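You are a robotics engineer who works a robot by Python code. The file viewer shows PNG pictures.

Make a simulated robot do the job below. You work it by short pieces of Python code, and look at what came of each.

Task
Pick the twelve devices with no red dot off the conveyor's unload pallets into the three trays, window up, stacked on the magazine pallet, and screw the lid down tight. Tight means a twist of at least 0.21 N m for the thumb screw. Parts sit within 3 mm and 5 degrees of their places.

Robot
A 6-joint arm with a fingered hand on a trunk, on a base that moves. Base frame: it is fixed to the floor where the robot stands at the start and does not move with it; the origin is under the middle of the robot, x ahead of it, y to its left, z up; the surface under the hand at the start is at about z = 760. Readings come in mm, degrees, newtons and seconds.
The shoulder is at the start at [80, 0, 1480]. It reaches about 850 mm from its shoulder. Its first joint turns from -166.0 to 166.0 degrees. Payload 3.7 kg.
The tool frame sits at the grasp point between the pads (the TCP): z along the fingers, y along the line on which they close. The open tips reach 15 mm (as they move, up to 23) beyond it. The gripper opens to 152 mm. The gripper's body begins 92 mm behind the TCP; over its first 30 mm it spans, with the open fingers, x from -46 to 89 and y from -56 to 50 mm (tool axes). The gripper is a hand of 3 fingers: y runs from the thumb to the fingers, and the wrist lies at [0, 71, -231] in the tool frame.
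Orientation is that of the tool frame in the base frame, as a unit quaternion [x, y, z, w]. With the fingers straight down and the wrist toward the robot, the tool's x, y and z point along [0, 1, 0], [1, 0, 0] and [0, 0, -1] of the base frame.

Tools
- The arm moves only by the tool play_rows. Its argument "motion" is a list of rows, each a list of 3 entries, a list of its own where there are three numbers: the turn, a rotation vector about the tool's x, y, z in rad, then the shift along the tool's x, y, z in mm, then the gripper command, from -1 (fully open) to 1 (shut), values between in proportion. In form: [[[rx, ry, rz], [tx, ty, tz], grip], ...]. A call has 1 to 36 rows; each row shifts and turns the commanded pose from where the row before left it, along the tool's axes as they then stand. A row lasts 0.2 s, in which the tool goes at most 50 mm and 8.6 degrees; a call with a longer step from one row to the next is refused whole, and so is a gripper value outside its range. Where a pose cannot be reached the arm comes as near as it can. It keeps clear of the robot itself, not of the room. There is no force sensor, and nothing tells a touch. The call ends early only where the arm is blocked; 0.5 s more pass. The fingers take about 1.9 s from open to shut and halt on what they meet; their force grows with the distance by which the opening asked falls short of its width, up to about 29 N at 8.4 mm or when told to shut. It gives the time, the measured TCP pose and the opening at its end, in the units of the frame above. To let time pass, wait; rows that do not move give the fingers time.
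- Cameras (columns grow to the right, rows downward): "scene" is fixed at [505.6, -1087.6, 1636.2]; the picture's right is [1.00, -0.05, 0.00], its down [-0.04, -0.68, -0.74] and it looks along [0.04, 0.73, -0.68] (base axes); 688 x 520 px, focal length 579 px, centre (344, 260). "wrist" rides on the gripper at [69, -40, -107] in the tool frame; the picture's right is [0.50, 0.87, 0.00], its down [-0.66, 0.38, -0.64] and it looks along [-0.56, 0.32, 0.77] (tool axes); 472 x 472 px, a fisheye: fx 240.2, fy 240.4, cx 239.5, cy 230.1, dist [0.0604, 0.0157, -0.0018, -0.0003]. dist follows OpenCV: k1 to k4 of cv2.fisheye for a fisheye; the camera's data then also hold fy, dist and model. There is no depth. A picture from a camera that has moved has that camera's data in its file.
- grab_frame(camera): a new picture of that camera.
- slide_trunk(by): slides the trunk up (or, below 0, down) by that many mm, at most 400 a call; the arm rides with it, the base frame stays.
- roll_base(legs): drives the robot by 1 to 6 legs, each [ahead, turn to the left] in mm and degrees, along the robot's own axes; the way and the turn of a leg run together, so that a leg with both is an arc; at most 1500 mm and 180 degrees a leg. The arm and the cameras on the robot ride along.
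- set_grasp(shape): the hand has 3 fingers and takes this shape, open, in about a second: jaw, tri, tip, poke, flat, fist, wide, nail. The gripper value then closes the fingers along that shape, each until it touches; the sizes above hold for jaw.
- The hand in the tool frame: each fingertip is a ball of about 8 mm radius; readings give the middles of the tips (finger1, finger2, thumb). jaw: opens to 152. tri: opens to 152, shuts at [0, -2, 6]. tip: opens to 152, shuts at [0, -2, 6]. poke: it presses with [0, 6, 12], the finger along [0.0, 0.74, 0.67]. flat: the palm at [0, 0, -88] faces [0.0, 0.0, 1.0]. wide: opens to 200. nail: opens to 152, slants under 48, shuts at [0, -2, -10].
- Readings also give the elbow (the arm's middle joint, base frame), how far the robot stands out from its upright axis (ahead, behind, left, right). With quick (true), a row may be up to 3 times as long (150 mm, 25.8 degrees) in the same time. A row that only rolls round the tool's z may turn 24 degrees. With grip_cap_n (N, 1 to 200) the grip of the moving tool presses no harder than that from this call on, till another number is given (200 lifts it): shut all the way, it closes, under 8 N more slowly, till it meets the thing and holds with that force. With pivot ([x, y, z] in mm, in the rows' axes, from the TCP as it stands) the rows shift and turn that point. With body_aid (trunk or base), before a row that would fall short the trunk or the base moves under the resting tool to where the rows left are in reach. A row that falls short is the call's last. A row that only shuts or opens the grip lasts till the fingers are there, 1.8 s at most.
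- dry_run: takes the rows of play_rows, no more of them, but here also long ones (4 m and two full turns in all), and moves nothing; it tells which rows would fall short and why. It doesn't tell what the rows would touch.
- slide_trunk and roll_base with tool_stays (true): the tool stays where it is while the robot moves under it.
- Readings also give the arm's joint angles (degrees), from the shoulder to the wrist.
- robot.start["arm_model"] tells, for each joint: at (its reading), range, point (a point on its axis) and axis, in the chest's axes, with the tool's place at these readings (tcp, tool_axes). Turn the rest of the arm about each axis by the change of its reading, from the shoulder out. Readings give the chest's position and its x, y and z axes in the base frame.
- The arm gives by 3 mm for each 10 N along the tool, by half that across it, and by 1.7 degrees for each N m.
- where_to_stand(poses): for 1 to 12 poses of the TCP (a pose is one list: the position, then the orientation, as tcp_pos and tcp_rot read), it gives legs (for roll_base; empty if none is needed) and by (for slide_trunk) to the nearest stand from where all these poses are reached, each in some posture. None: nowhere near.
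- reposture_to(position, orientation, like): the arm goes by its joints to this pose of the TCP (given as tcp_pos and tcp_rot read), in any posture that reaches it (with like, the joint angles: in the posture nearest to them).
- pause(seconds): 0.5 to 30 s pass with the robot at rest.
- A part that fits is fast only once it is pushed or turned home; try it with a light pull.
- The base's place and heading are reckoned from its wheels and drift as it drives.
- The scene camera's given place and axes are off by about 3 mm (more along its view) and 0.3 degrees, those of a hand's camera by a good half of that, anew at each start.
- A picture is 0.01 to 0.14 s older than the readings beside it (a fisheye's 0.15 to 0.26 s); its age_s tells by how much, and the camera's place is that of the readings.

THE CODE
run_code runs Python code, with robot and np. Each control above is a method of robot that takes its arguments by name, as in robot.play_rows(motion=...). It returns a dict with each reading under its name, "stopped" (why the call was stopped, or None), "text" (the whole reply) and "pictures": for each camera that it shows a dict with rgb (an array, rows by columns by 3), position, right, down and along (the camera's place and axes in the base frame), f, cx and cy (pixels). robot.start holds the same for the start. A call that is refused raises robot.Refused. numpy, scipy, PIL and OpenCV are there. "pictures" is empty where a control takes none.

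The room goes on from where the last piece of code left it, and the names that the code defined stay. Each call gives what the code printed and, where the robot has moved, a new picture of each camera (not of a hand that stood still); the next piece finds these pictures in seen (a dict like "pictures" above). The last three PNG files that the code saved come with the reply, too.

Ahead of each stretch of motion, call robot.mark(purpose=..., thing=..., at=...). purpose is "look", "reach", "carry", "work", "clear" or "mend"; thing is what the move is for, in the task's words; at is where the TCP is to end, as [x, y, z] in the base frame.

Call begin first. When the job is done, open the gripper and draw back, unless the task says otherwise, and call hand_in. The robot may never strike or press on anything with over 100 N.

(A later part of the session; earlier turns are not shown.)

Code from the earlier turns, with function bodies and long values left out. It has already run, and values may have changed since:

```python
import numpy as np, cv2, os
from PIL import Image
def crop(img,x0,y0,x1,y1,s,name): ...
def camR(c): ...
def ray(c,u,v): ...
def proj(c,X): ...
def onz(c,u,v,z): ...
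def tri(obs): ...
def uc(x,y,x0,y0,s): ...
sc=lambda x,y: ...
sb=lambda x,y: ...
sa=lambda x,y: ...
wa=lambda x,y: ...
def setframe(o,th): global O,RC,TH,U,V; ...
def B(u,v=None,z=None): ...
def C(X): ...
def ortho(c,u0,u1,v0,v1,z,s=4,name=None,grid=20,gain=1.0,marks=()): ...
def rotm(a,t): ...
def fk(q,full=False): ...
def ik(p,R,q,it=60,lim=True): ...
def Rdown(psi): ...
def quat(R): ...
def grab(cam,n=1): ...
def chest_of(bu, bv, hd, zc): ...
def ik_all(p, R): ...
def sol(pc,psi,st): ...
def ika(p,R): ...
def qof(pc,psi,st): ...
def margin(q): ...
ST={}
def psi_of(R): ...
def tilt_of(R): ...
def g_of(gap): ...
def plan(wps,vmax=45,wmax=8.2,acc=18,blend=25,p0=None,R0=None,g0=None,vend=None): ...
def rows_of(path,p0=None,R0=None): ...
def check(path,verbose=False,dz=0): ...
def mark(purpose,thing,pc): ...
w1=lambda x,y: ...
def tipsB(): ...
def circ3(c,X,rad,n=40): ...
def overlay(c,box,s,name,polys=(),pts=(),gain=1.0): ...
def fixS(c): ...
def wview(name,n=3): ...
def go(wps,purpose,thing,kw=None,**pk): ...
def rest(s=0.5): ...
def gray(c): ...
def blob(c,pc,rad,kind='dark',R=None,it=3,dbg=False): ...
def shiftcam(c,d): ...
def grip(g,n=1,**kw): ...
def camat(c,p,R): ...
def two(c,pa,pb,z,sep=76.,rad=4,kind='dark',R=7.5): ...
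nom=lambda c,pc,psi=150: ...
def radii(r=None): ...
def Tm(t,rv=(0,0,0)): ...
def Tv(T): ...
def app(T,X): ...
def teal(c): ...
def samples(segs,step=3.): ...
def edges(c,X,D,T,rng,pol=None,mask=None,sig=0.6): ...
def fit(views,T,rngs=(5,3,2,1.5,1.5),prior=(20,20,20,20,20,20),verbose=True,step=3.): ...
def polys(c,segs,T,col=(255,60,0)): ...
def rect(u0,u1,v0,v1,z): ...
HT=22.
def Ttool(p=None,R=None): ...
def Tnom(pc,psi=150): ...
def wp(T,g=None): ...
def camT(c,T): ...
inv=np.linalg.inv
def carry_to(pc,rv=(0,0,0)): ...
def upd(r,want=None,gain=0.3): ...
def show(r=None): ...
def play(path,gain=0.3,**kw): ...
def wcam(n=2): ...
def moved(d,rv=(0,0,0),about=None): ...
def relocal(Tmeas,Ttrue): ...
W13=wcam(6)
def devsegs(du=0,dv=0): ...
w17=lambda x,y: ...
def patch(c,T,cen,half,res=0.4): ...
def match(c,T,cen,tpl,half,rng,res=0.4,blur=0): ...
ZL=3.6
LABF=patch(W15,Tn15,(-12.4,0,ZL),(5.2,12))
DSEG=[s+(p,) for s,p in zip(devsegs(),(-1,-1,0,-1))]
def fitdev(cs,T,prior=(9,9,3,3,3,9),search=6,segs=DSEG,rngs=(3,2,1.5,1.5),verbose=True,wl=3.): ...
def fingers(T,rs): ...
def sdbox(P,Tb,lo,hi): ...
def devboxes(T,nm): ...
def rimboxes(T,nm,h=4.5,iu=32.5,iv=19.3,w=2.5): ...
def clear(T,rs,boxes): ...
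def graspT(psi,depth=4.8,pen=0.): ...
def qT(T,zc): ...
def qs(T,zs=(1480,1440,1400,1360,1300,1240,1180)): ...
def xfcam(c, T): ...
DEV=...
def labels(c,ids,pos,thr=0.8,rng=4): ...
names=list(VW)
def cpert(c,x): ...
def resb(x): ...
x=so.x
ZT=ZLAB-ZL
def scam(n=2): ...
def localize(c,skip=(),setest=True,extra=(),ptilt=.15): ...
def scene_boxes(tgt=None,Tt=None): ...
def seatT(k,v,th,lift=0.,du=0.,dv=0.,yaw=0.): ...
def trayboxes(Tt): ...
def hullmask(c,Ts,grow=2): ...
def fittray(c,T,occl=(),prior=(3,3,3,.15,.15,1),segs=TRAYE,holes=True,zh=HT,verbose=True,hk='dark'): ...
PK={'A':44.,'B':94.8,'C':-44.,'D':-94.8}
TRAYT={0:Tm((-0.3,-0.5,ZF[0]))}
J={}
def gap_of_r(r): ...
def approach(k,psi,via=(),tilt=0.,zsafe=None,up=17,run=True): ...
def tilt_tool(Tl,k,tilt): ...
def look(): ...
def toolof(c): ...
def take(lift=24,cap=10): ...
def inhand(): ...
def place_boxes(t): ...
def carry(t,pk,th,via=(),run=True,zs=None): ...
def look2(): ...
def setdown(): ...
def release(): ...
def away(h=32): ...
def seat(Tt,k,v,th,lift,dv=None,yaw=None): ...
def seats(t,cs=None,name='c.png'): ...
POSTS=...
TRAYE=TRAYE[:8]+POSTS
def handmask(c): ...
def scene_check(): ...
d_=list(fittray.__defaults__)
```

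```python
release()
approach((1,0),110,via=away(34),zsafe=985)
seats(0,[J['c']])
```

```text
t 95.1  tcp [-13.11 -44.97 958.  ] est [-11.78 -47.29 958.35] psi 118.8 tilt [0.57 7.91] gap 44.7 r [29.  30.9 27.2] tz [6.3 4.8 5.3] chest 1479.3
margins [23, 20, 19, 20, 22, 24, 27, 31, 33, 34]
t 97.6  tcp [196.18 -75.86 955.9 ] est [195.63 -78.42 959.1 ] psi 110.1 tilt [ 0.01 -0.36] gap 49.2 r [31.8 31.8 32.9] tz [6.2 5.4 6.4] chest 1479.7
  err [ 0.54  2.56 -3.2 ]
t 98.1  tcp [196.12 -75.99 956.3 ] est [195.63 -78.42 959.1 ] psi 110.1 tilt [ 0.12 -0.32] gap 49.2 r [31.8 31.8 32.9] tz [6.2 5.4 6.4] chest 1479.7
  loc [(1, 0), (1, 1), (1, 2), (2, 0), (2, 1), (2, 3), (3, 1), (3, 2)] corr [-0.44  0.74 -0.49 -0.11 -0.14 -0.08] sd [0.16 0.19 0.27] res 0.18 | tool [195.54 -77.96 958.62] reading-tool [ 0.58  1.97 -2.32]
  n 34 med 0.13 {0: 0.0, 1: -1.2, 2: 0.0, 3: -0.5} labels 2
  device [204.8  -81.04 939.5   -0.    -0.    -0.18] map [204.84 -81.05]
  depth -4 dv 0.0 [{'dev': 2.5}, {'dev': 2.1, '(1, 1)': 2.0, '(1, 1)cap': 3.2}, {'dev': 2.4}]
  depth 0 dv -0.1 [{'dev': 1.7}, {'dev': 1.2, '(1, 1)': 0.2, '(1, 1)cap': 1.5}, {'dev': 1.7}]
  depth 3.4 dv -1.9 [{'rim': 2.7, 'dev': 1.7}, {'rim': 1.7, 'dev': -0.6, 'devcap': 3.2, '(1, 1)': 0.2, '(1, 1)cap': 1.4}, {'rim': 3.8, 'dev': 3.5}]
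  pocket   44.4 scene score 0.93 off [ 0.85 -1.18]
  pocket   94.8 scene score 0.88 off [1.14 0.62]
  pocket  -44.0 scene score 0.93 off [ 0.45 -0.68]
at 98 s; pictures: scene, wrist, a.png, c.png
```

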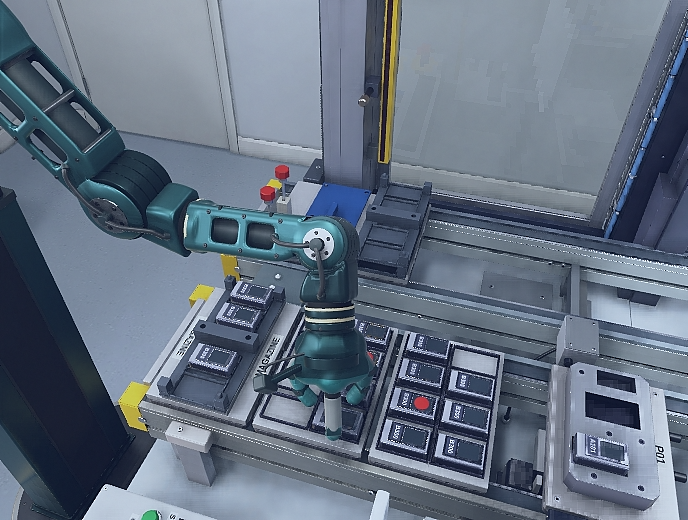

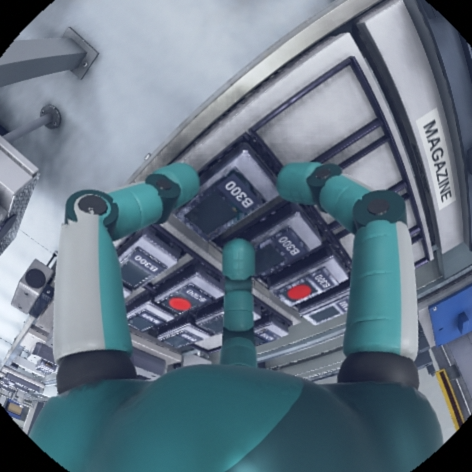

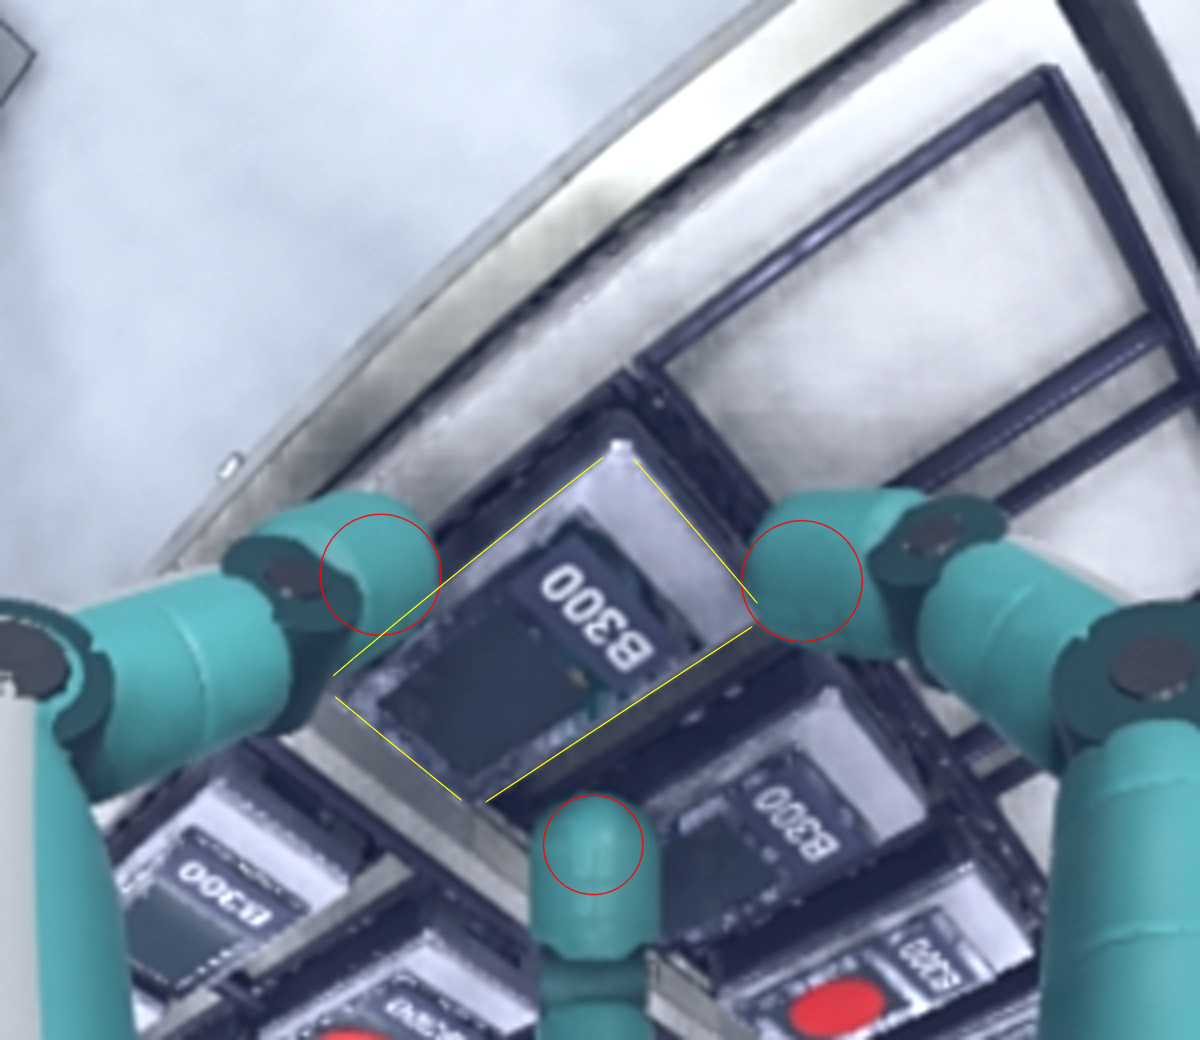

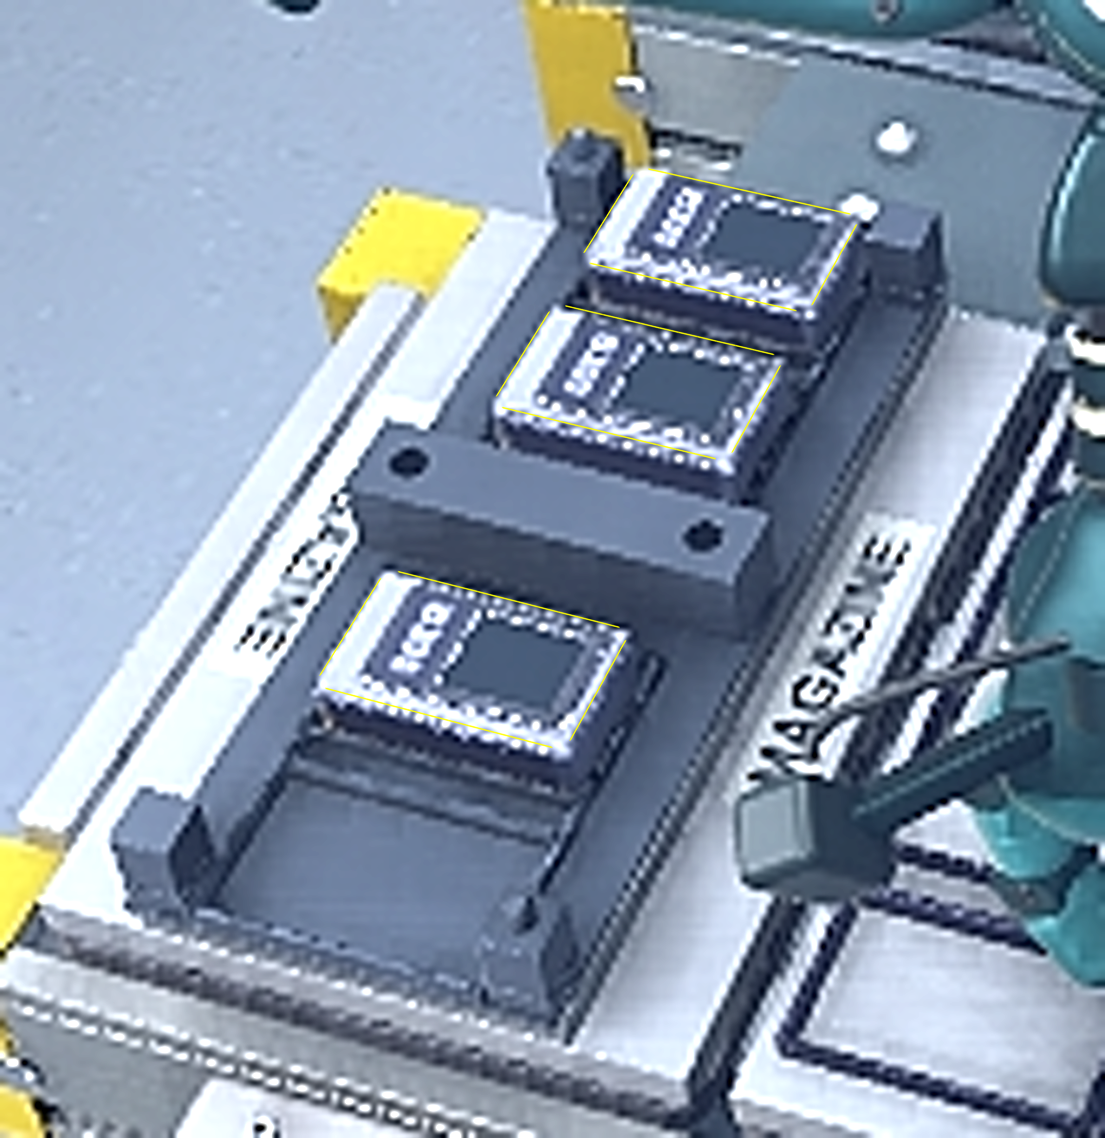

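```python
def inhand():
    c=wcam(2);T=fitdev([c],Ttool()@J['H'],prior=(9,9,.3,.5,.5,9),verbose=False);T=fitdev([c],T,prior=(9,9,.3,.5,.5,9),search=0);H=inv(Ttool())@T
    d=Tv(inv(J['H'])@H);print('  change in hand',d,'\n  tips in device frame',app(inv(H),np.array(ST['r']['fingertips'])).round(1).tolist())
    a=overlay(J['cb'],(130,100,350,290),3.4,None);b=overlay(c,(130,100,350,290),3.4,None,polys(c,DSEG,T,(255,255,0)));Image.fromarray(np.hstack([a,b])).save('b.png')
    J['H']=H
    assert np.abs(d[:3]).max()<6 and np.abs(d[3:5]).max()<3 and ST['r']['finger_gap']>37,'hold changed'
take(lift=22,cap=7.5)
def options(t,pk,ths,yds):
    rs=radii()[0]
    for th in ths:
        for yaw,dv in yds:
            Ts=seat(TRAYT[t],t,PK[pk],th,0.8,dv,yaw)@inv(J['H']);print(th,yaw,dv,clear(Ts,rs,place_boxes(t)),'| open',clear(Ts,J['r0']+1,place_boxes(t)))
options(0,'D',(4,5.5),((0,0),(-1.2,0)))
```

```text
margins [35, 36, 37, 37, 37]
t 99.2  tcp [196.44 -78.63 943.2 ] est [195.59 -80.3  942.1 ] psi 110.1 tilt [ 0.23 -0.28] gap 49.8 r [31.8 31.8 32.9] tz [6.2 5.4 6.4] chest 1479.9
  err [0.85 1.67 1.1 ]
t 100.2  tcp [195.05 -78.61 943.5 ] est [195.59 -80.3  942.1 ] psi 110.2 tilt [ 0.12 -0.32] gap 42.9 r [31.3 28.8 28. ] tz [6.5 6.4 6.4] chest 1479.9
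  loc [(1, 1), (1, 2), (2, 0), (2, 1), (2, 3), (3, 1), (3, 2)] corr [-0.7  -0.18  2.15  0.03 -0.18  0.12] sd [0.26 0.27 0.28] res 0.19 | tool [195.1  -80.33 944.44] reading-tool [-0.05  1.72 -0.94]
  n 25 med 0.24 {0: 0.1, 1: 1.2, 2: -0.0, 3: -0.5} labels 2
  hand high by 2.3 in hand [-0.15  1.17  1.04 -0.03  0.18  0.53]
margins [37, 36, 35, 34]
t 101.5  tcp [193.01 -77.97 963.3 ] est [195.59 -80.3  964.1 ] psi 110.3 tilt [-0.03 -0.25] gap 34.9 r [22.6 20.8 18.7] tz [3.5 2.3 3.4] chest 1479.9
  err [-2.58  2.33 -0.8 ]
  WEAK LABEL 0.39252505
  n 15 med 0.34 {0: 1.5, 1: -0.0, 2: 0.1, 3: -0.3} labels 0
  change in hand [ 0.38 -4.48 -0.05  0.02  0.13  0.56] 
  tips in device frame [[-31.5, 10.7, 1.3], [4.9, 21.2, 2.7], [-2.7, -11.4, 1.6]]
Traceback (most recent call last):
  File "code72", line 8, in <module>
    take(lift=22,cap=7.5)
    ~~~~^^^^^^^^^^^^^^^^^
  File "code61", line 37, in take
    inhand()
    ~~~~~~^^
  File "code72", line 7, in inhand
    assert np.abs(d[:3]).max()<6 and np.abs(d[3:5]).max()<3 and ST['r']['finger_gap']>37,'hold changed'
           ^^^^^^^^^^^^^^^^^^^^^^^^^^^^^^^^^^^^^^^^^^^^^^^^^^^^^^^^^^^^^^^^^^^^^^^^^^^^^
AssertionError: hold changed
at 102 s; pictures: scene, wrist, b.png
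```

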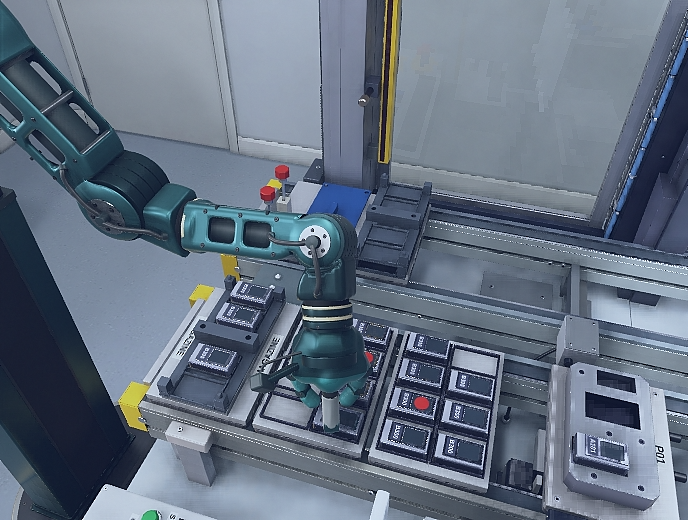

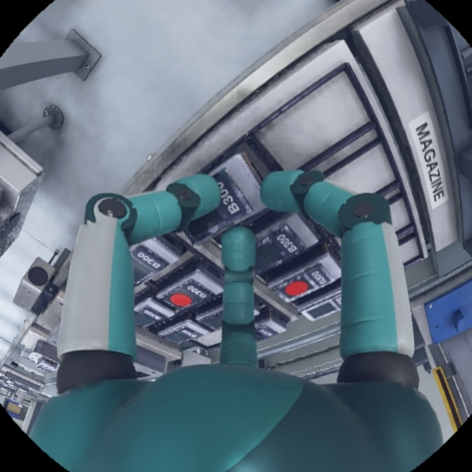

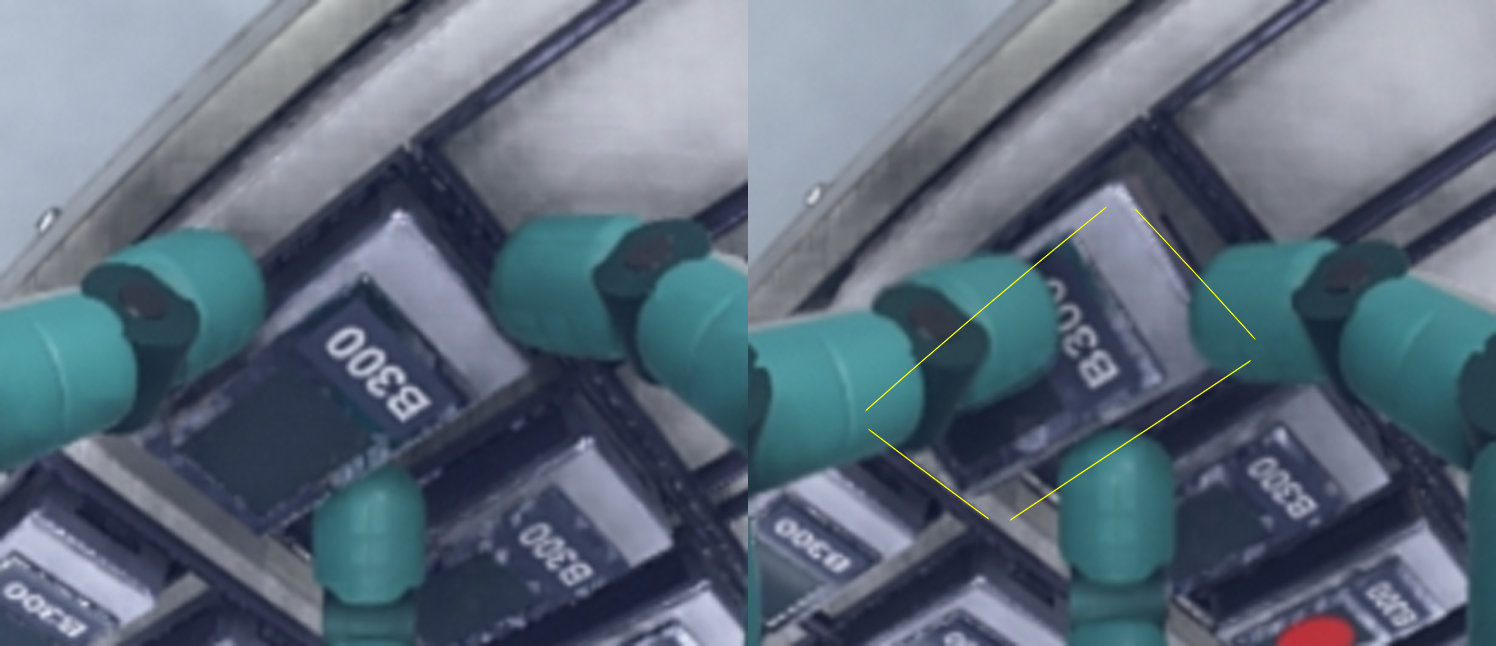

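```python
mark('mend','device',C(ST['p']))
grip(g_of(49),1,grip_cap_n=10)
rest()
c=localize(wcam(4));S=scam(4)
overlay(c,(130,100,350,290),5,'a.png',polys(c,DSEG,Tm((*DEV[1,0],ZT)),(0,255,0)),gain=1.3)
overlay(S,(290,370,390,460),11,'b.png',polys(S,DSEG,Tm((*DEV[1,0],ZT)),(0,255,0)),gain=1.3);
```

```text
t 102.5  tcp [195.36 -79.45 962.7 ] est [195.59 -80.3  964.1 ] psi 110.2 tilt [ 0.01 -0.36] gap 48.0 r [32.3 32.1 32. ] tz [6.1 5.6 5.8] chest 1480.4
t 103.0  tcp [195.1  -79.33 962.8 ] est [195.59 -80.3  964.1 ] psi 110.2 tilt [ 0.01 -0.36] gap 48.0 r [32.3 32.1 32. ] tz [6.1 5.6 5.8] chest 1480.4
  loc [(1, 1), (1, 2), (1, 3), (2, 0), (2, 1), (2, 3), (3, 1), (3, 2)] corr [-1.09 -1.37  0.3   0.03 -0.03  0.23] sd [0.29 0.29 0.3 ] res 0.23 | tool [194.31 -81.41 964.46] reading-tool [ 0.79  2.07 -1.66]
at 103 s; pictures: scene, wrist, a.png, b.png
```

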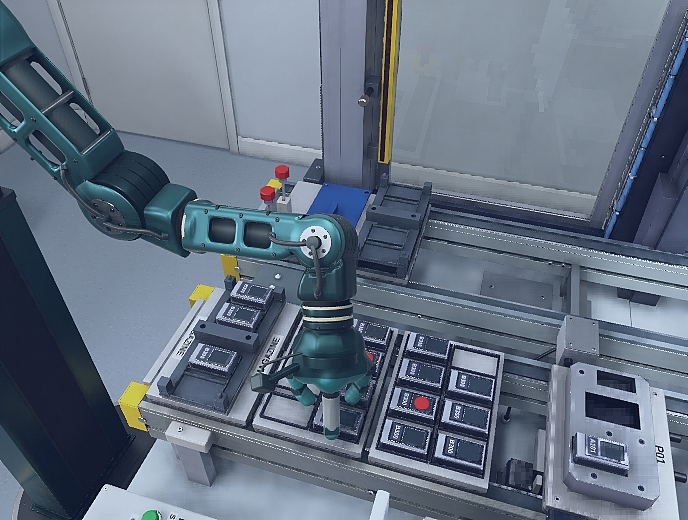

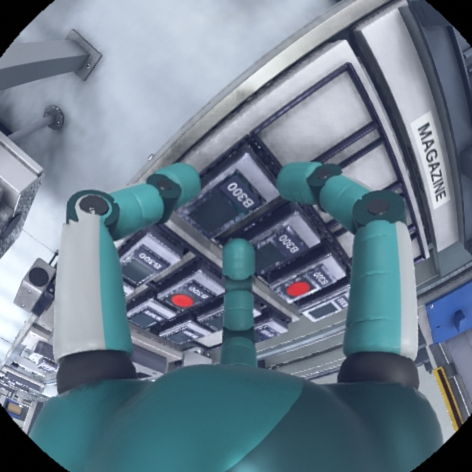

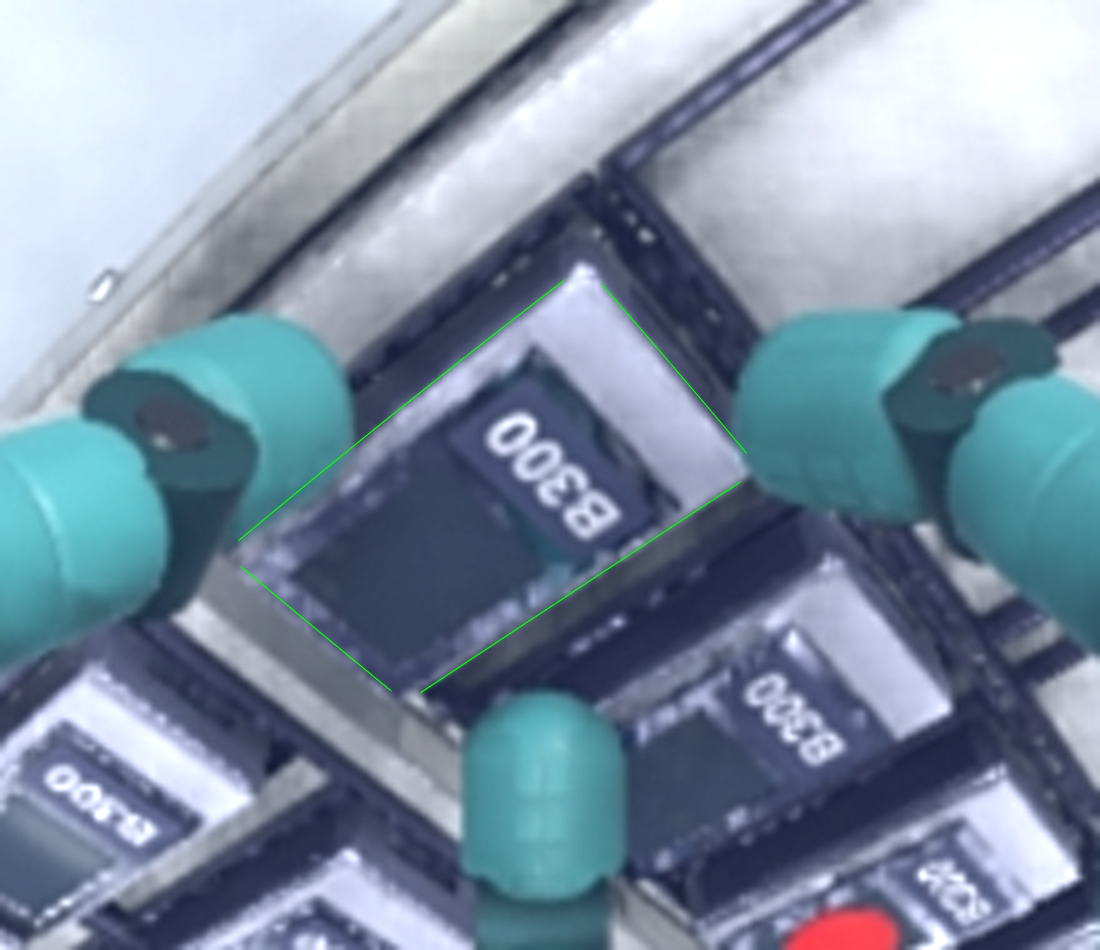

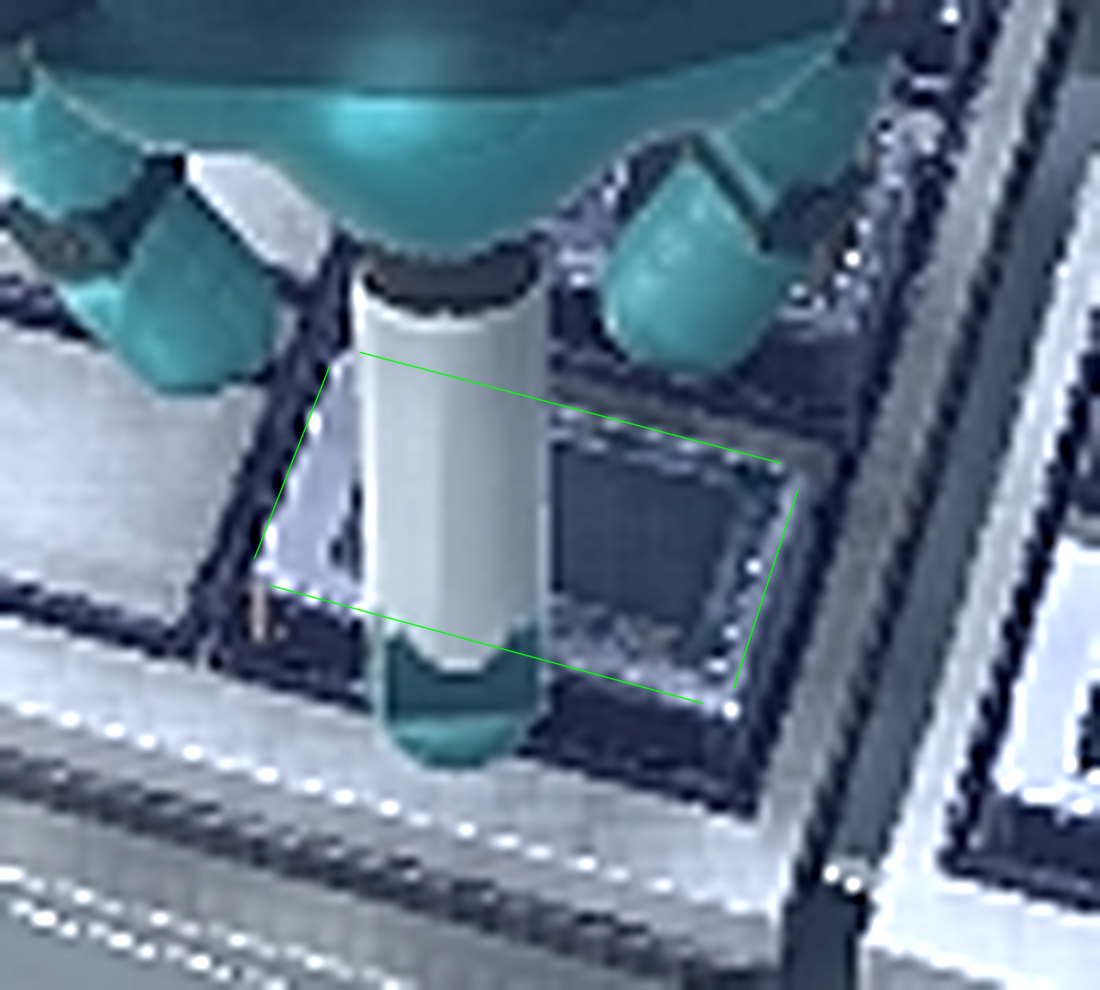

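```python
cc=J['c'];print(C(cc['position']))
a=ortho(cc,90,185,-112,-35,922.5,12,'a.png',grid=5,gain=1.5)
b=ortho(cpert(W13,x[6*names.index('W13'):][:6]),90,185,-112,-35,922.5,12,'b.png',grid=5,gain=1.5);print(C(W13['position']))
```

```text
[ 144.76 -136.61 1062.9 ]
[  -0.93  -93.91 1059.04]
at 103 s; pictures: a.png, b.png
```

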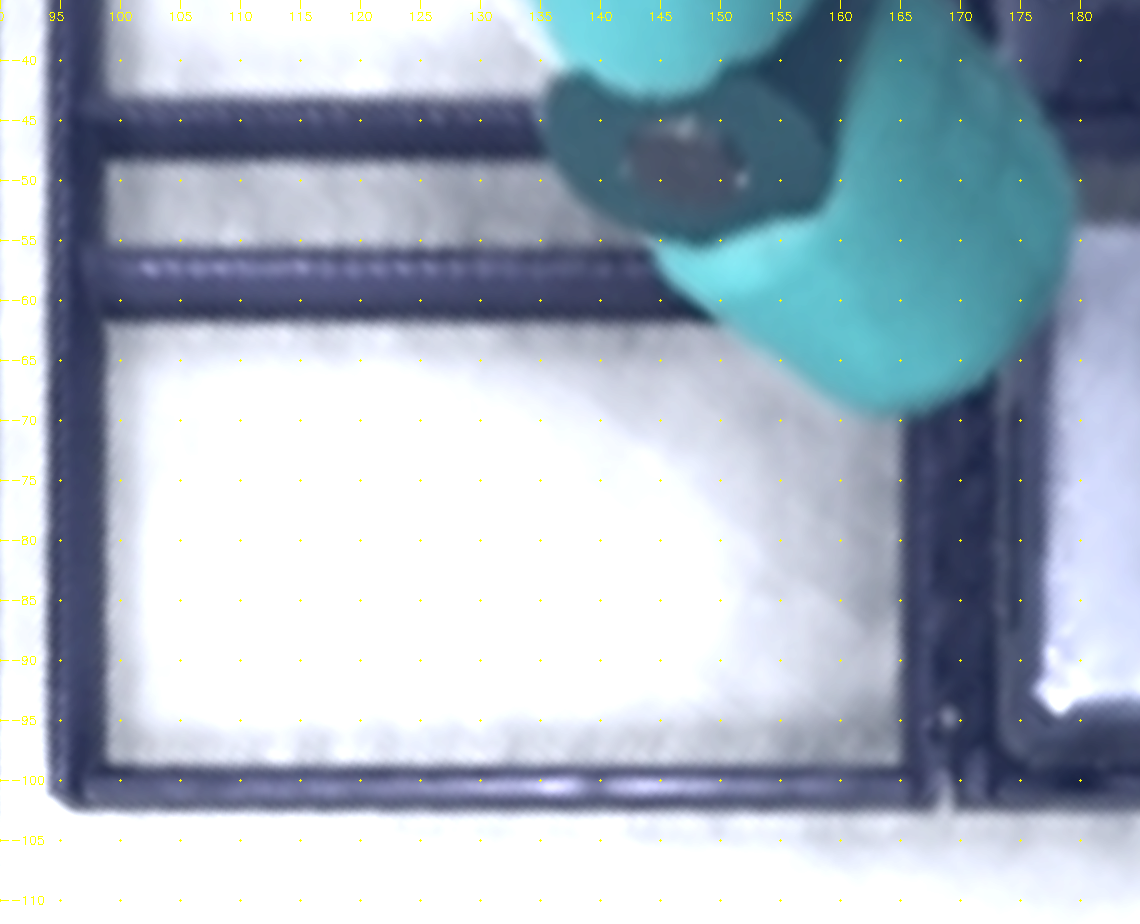

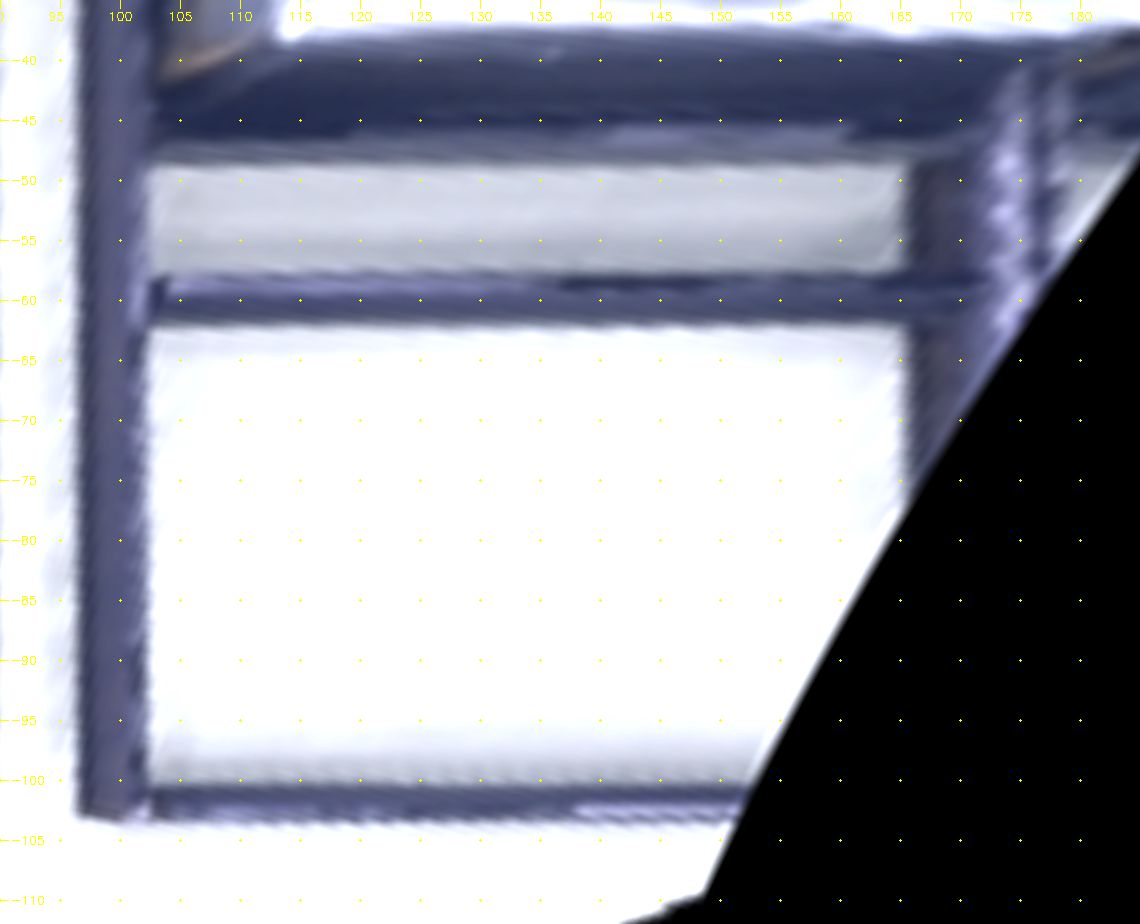

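```python
import inspect
print(J.keys(),J['k'],J['psi'],J['r0'],J['ro'],J['tilt']);show()
J['k']=(1,0)
c=localize(wcam(3));T=fitdev([c],Tm((*DEV[(1,0)],ZT)),prior=(9,9,3,3,3,9));print(Tv(T))
S=scam(3);T2=fitdev([c,S],T,prior=(9,9,3,3,3,9),search=0);print(Tv(T2))
overlay(c,(0,0,472,400),2.5,'a.png',polys(c,DSEG,T2,(255,255,0)),gain=1.2)
overlay(S,(0,0,688,520),1.8,'b.png')
overlay(S,(250,260,450,440),6,'c.png',polys(S,DSEG,T2,(255,255,0)),gain=1.2)
```

```text
dict_keys(['k', 'psi', 'r0', 'ro', 'tilt', 'T', 'c', 'W', 'H', 'cb', 'dv', 'yaw', 't', 'v', 'th', 'Tt', 'rel']) (1, 0) 110 30.2508523100705 31.9508523100705 0.0
t 103.0  tcp [195.1  -79.33 962.8 ] est [194.31 -81.41 964.46] psi 110.2 tilt [ 0.01 -0.36] gap 48.0 r [32.3 32.1 32. ] tz [6.1 5.6 5.8] chest 1480.4
  loc [(1, 1), (1, 2), (1, 3), (2, 0), (2, 1), (2, 3), (3, 1), (3, 2)] corr [-0.01 -0.04 -0.05  0.01 -0.01  0.  ] sd [0.28 0.29 0.3 ] res 0.25 | tool [194.31 -81.42 964.43] reading-tool [ 0.79  2.08 -1.63]
  n 42 med 0.24 {0: 0.1, 1: -0.5, 2: -0.1, 3: -0.0} labels 2
[205.33 -81.46 940.62  -1.39  -1.4   -1.16]
  n 42 med 0.23 {0: 0.1, 1: -0.6, 2: -0.2, 3: -0.1} labels 2
  n 42 med 0.44 {0: -0.9, 1: -0.4, 2: -0.2, 3: -0.3} labels 2
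[205.4  -81.4  940.41  -1.17  -1.39  -1.28]
at 103 s; pictures: a.png, b.png, c.png
```

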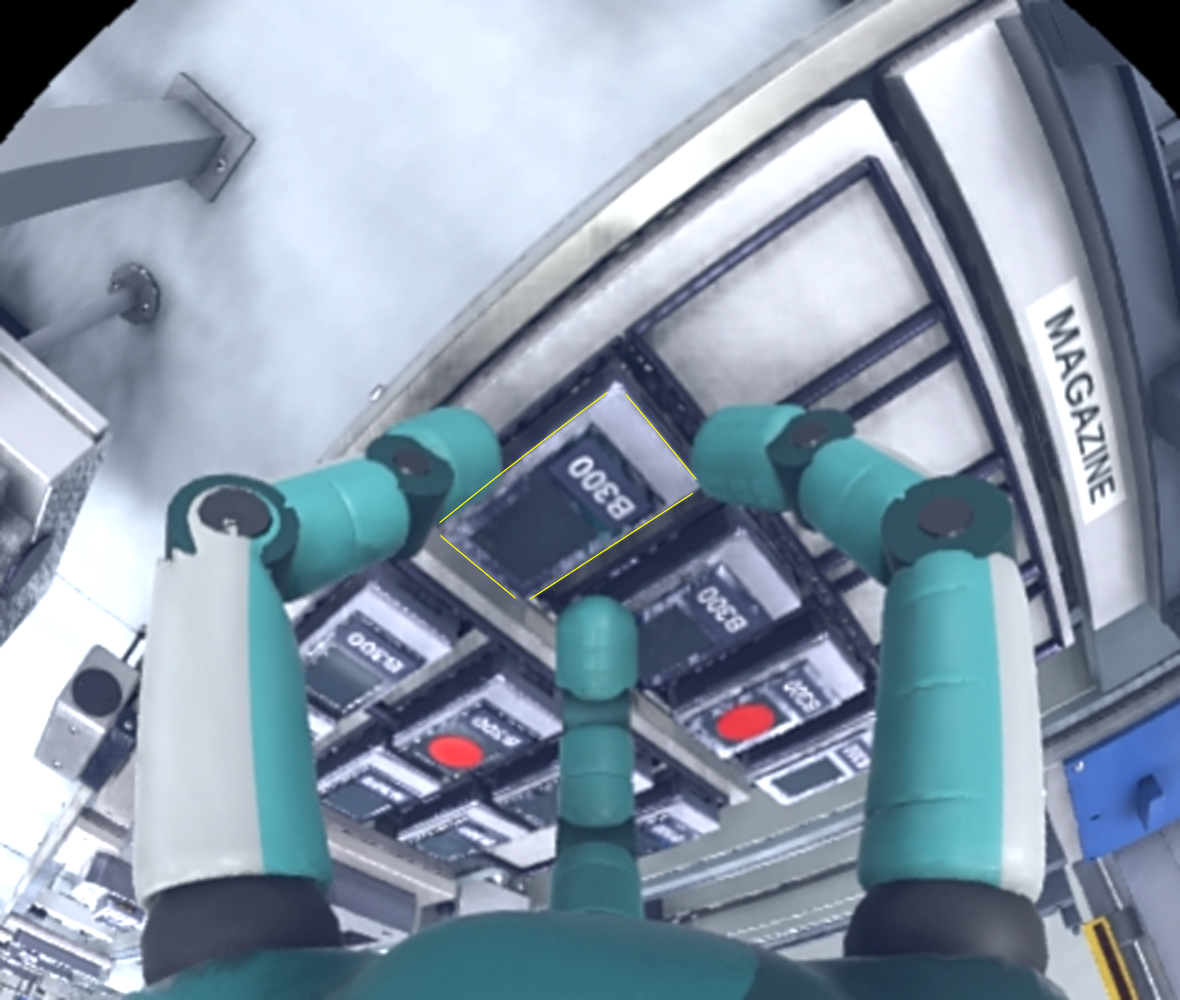

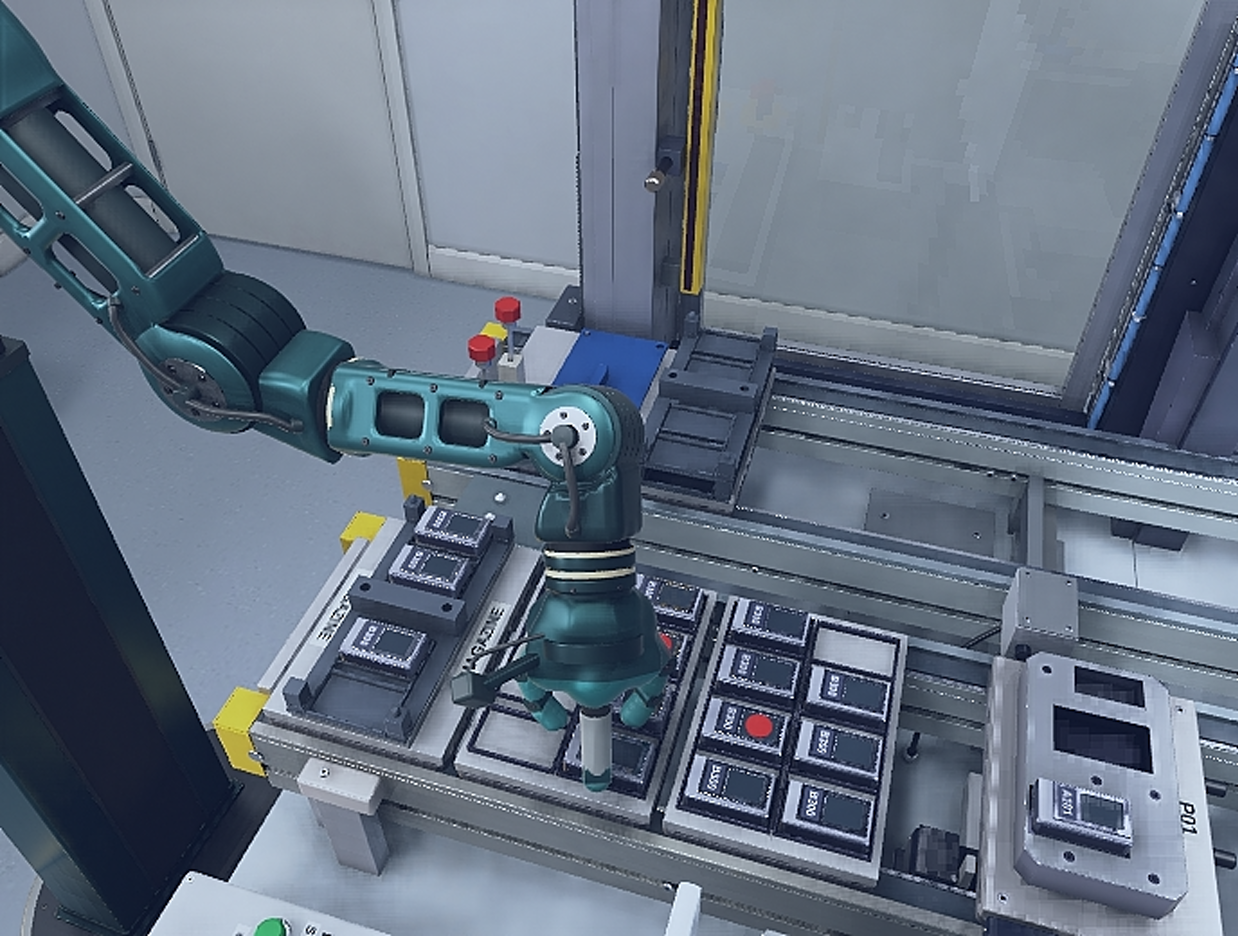

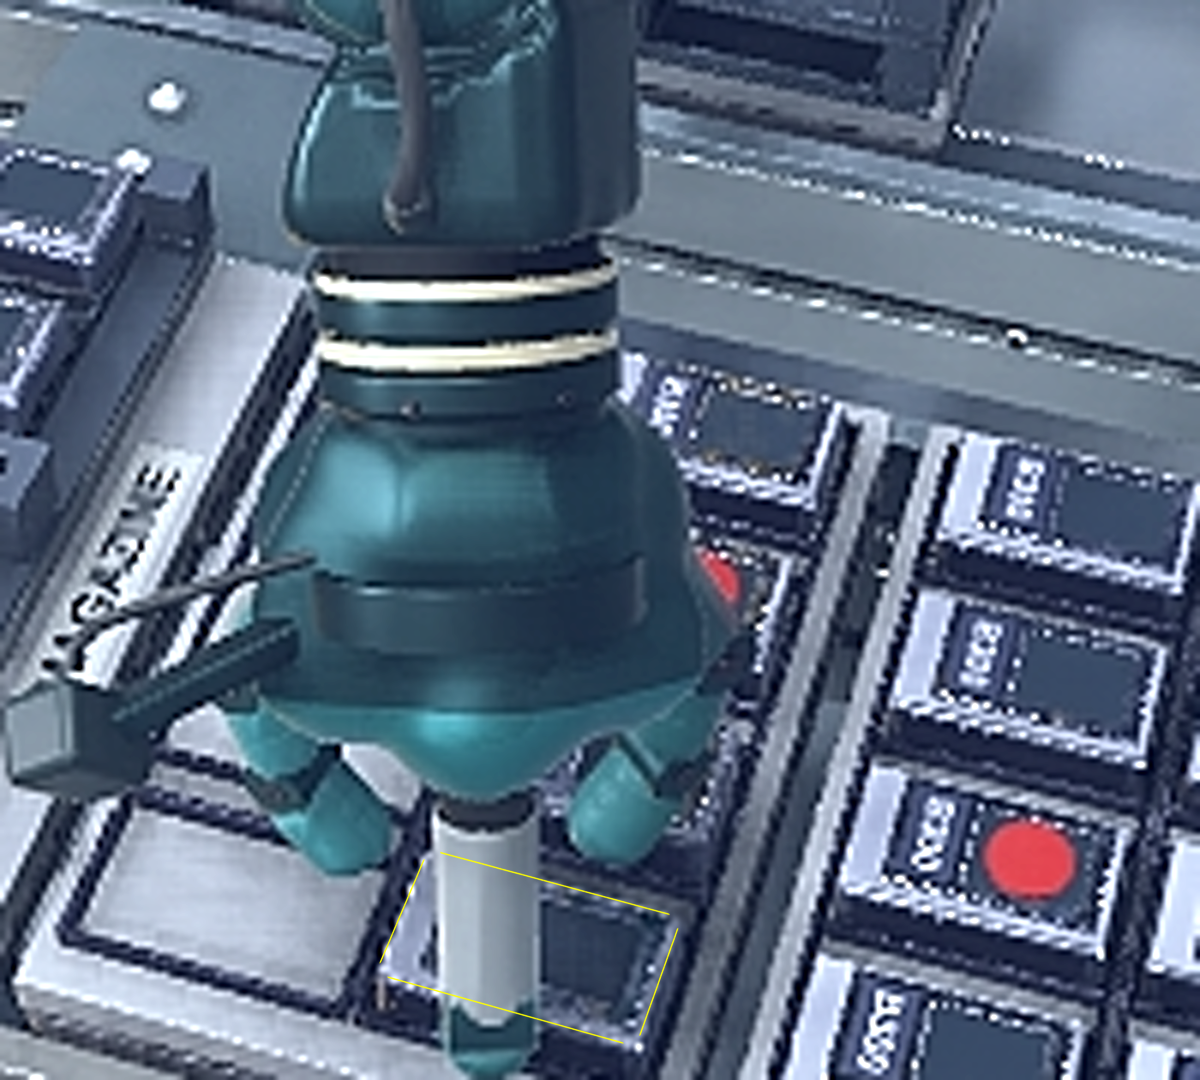

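```python
print(Tv(J['T']),Tv(J['H']))
tp=ST['p']+np.array(ST['r']['fingertips'])@ST['R'].T
overlay(c,(140,130,350,290),6,'a.png',[(circ3(c,t,8),(255,0,0)) for t in tp]+polys(c,DSEG,T2,(255,255,0)),gain=1.3)
overlay(J['cb'],(140,130,350,290),6,'b.png',gain=1.5)
overlay(S,(280,365,390,460),11,'c.png',[(circ3(S,t,8),(255,0,0)) for t in tp]+polys(S,DSEG,T2,(255,255,0)),gain=1.4)
```

```text
[204.8  -81.04 939.5   -0.    -0.    -0.18] [  -6.88   -8.81    5.01   29.52 -177.25    0.07]
at 103 s; pictures: a.png, b.png, c.png
```

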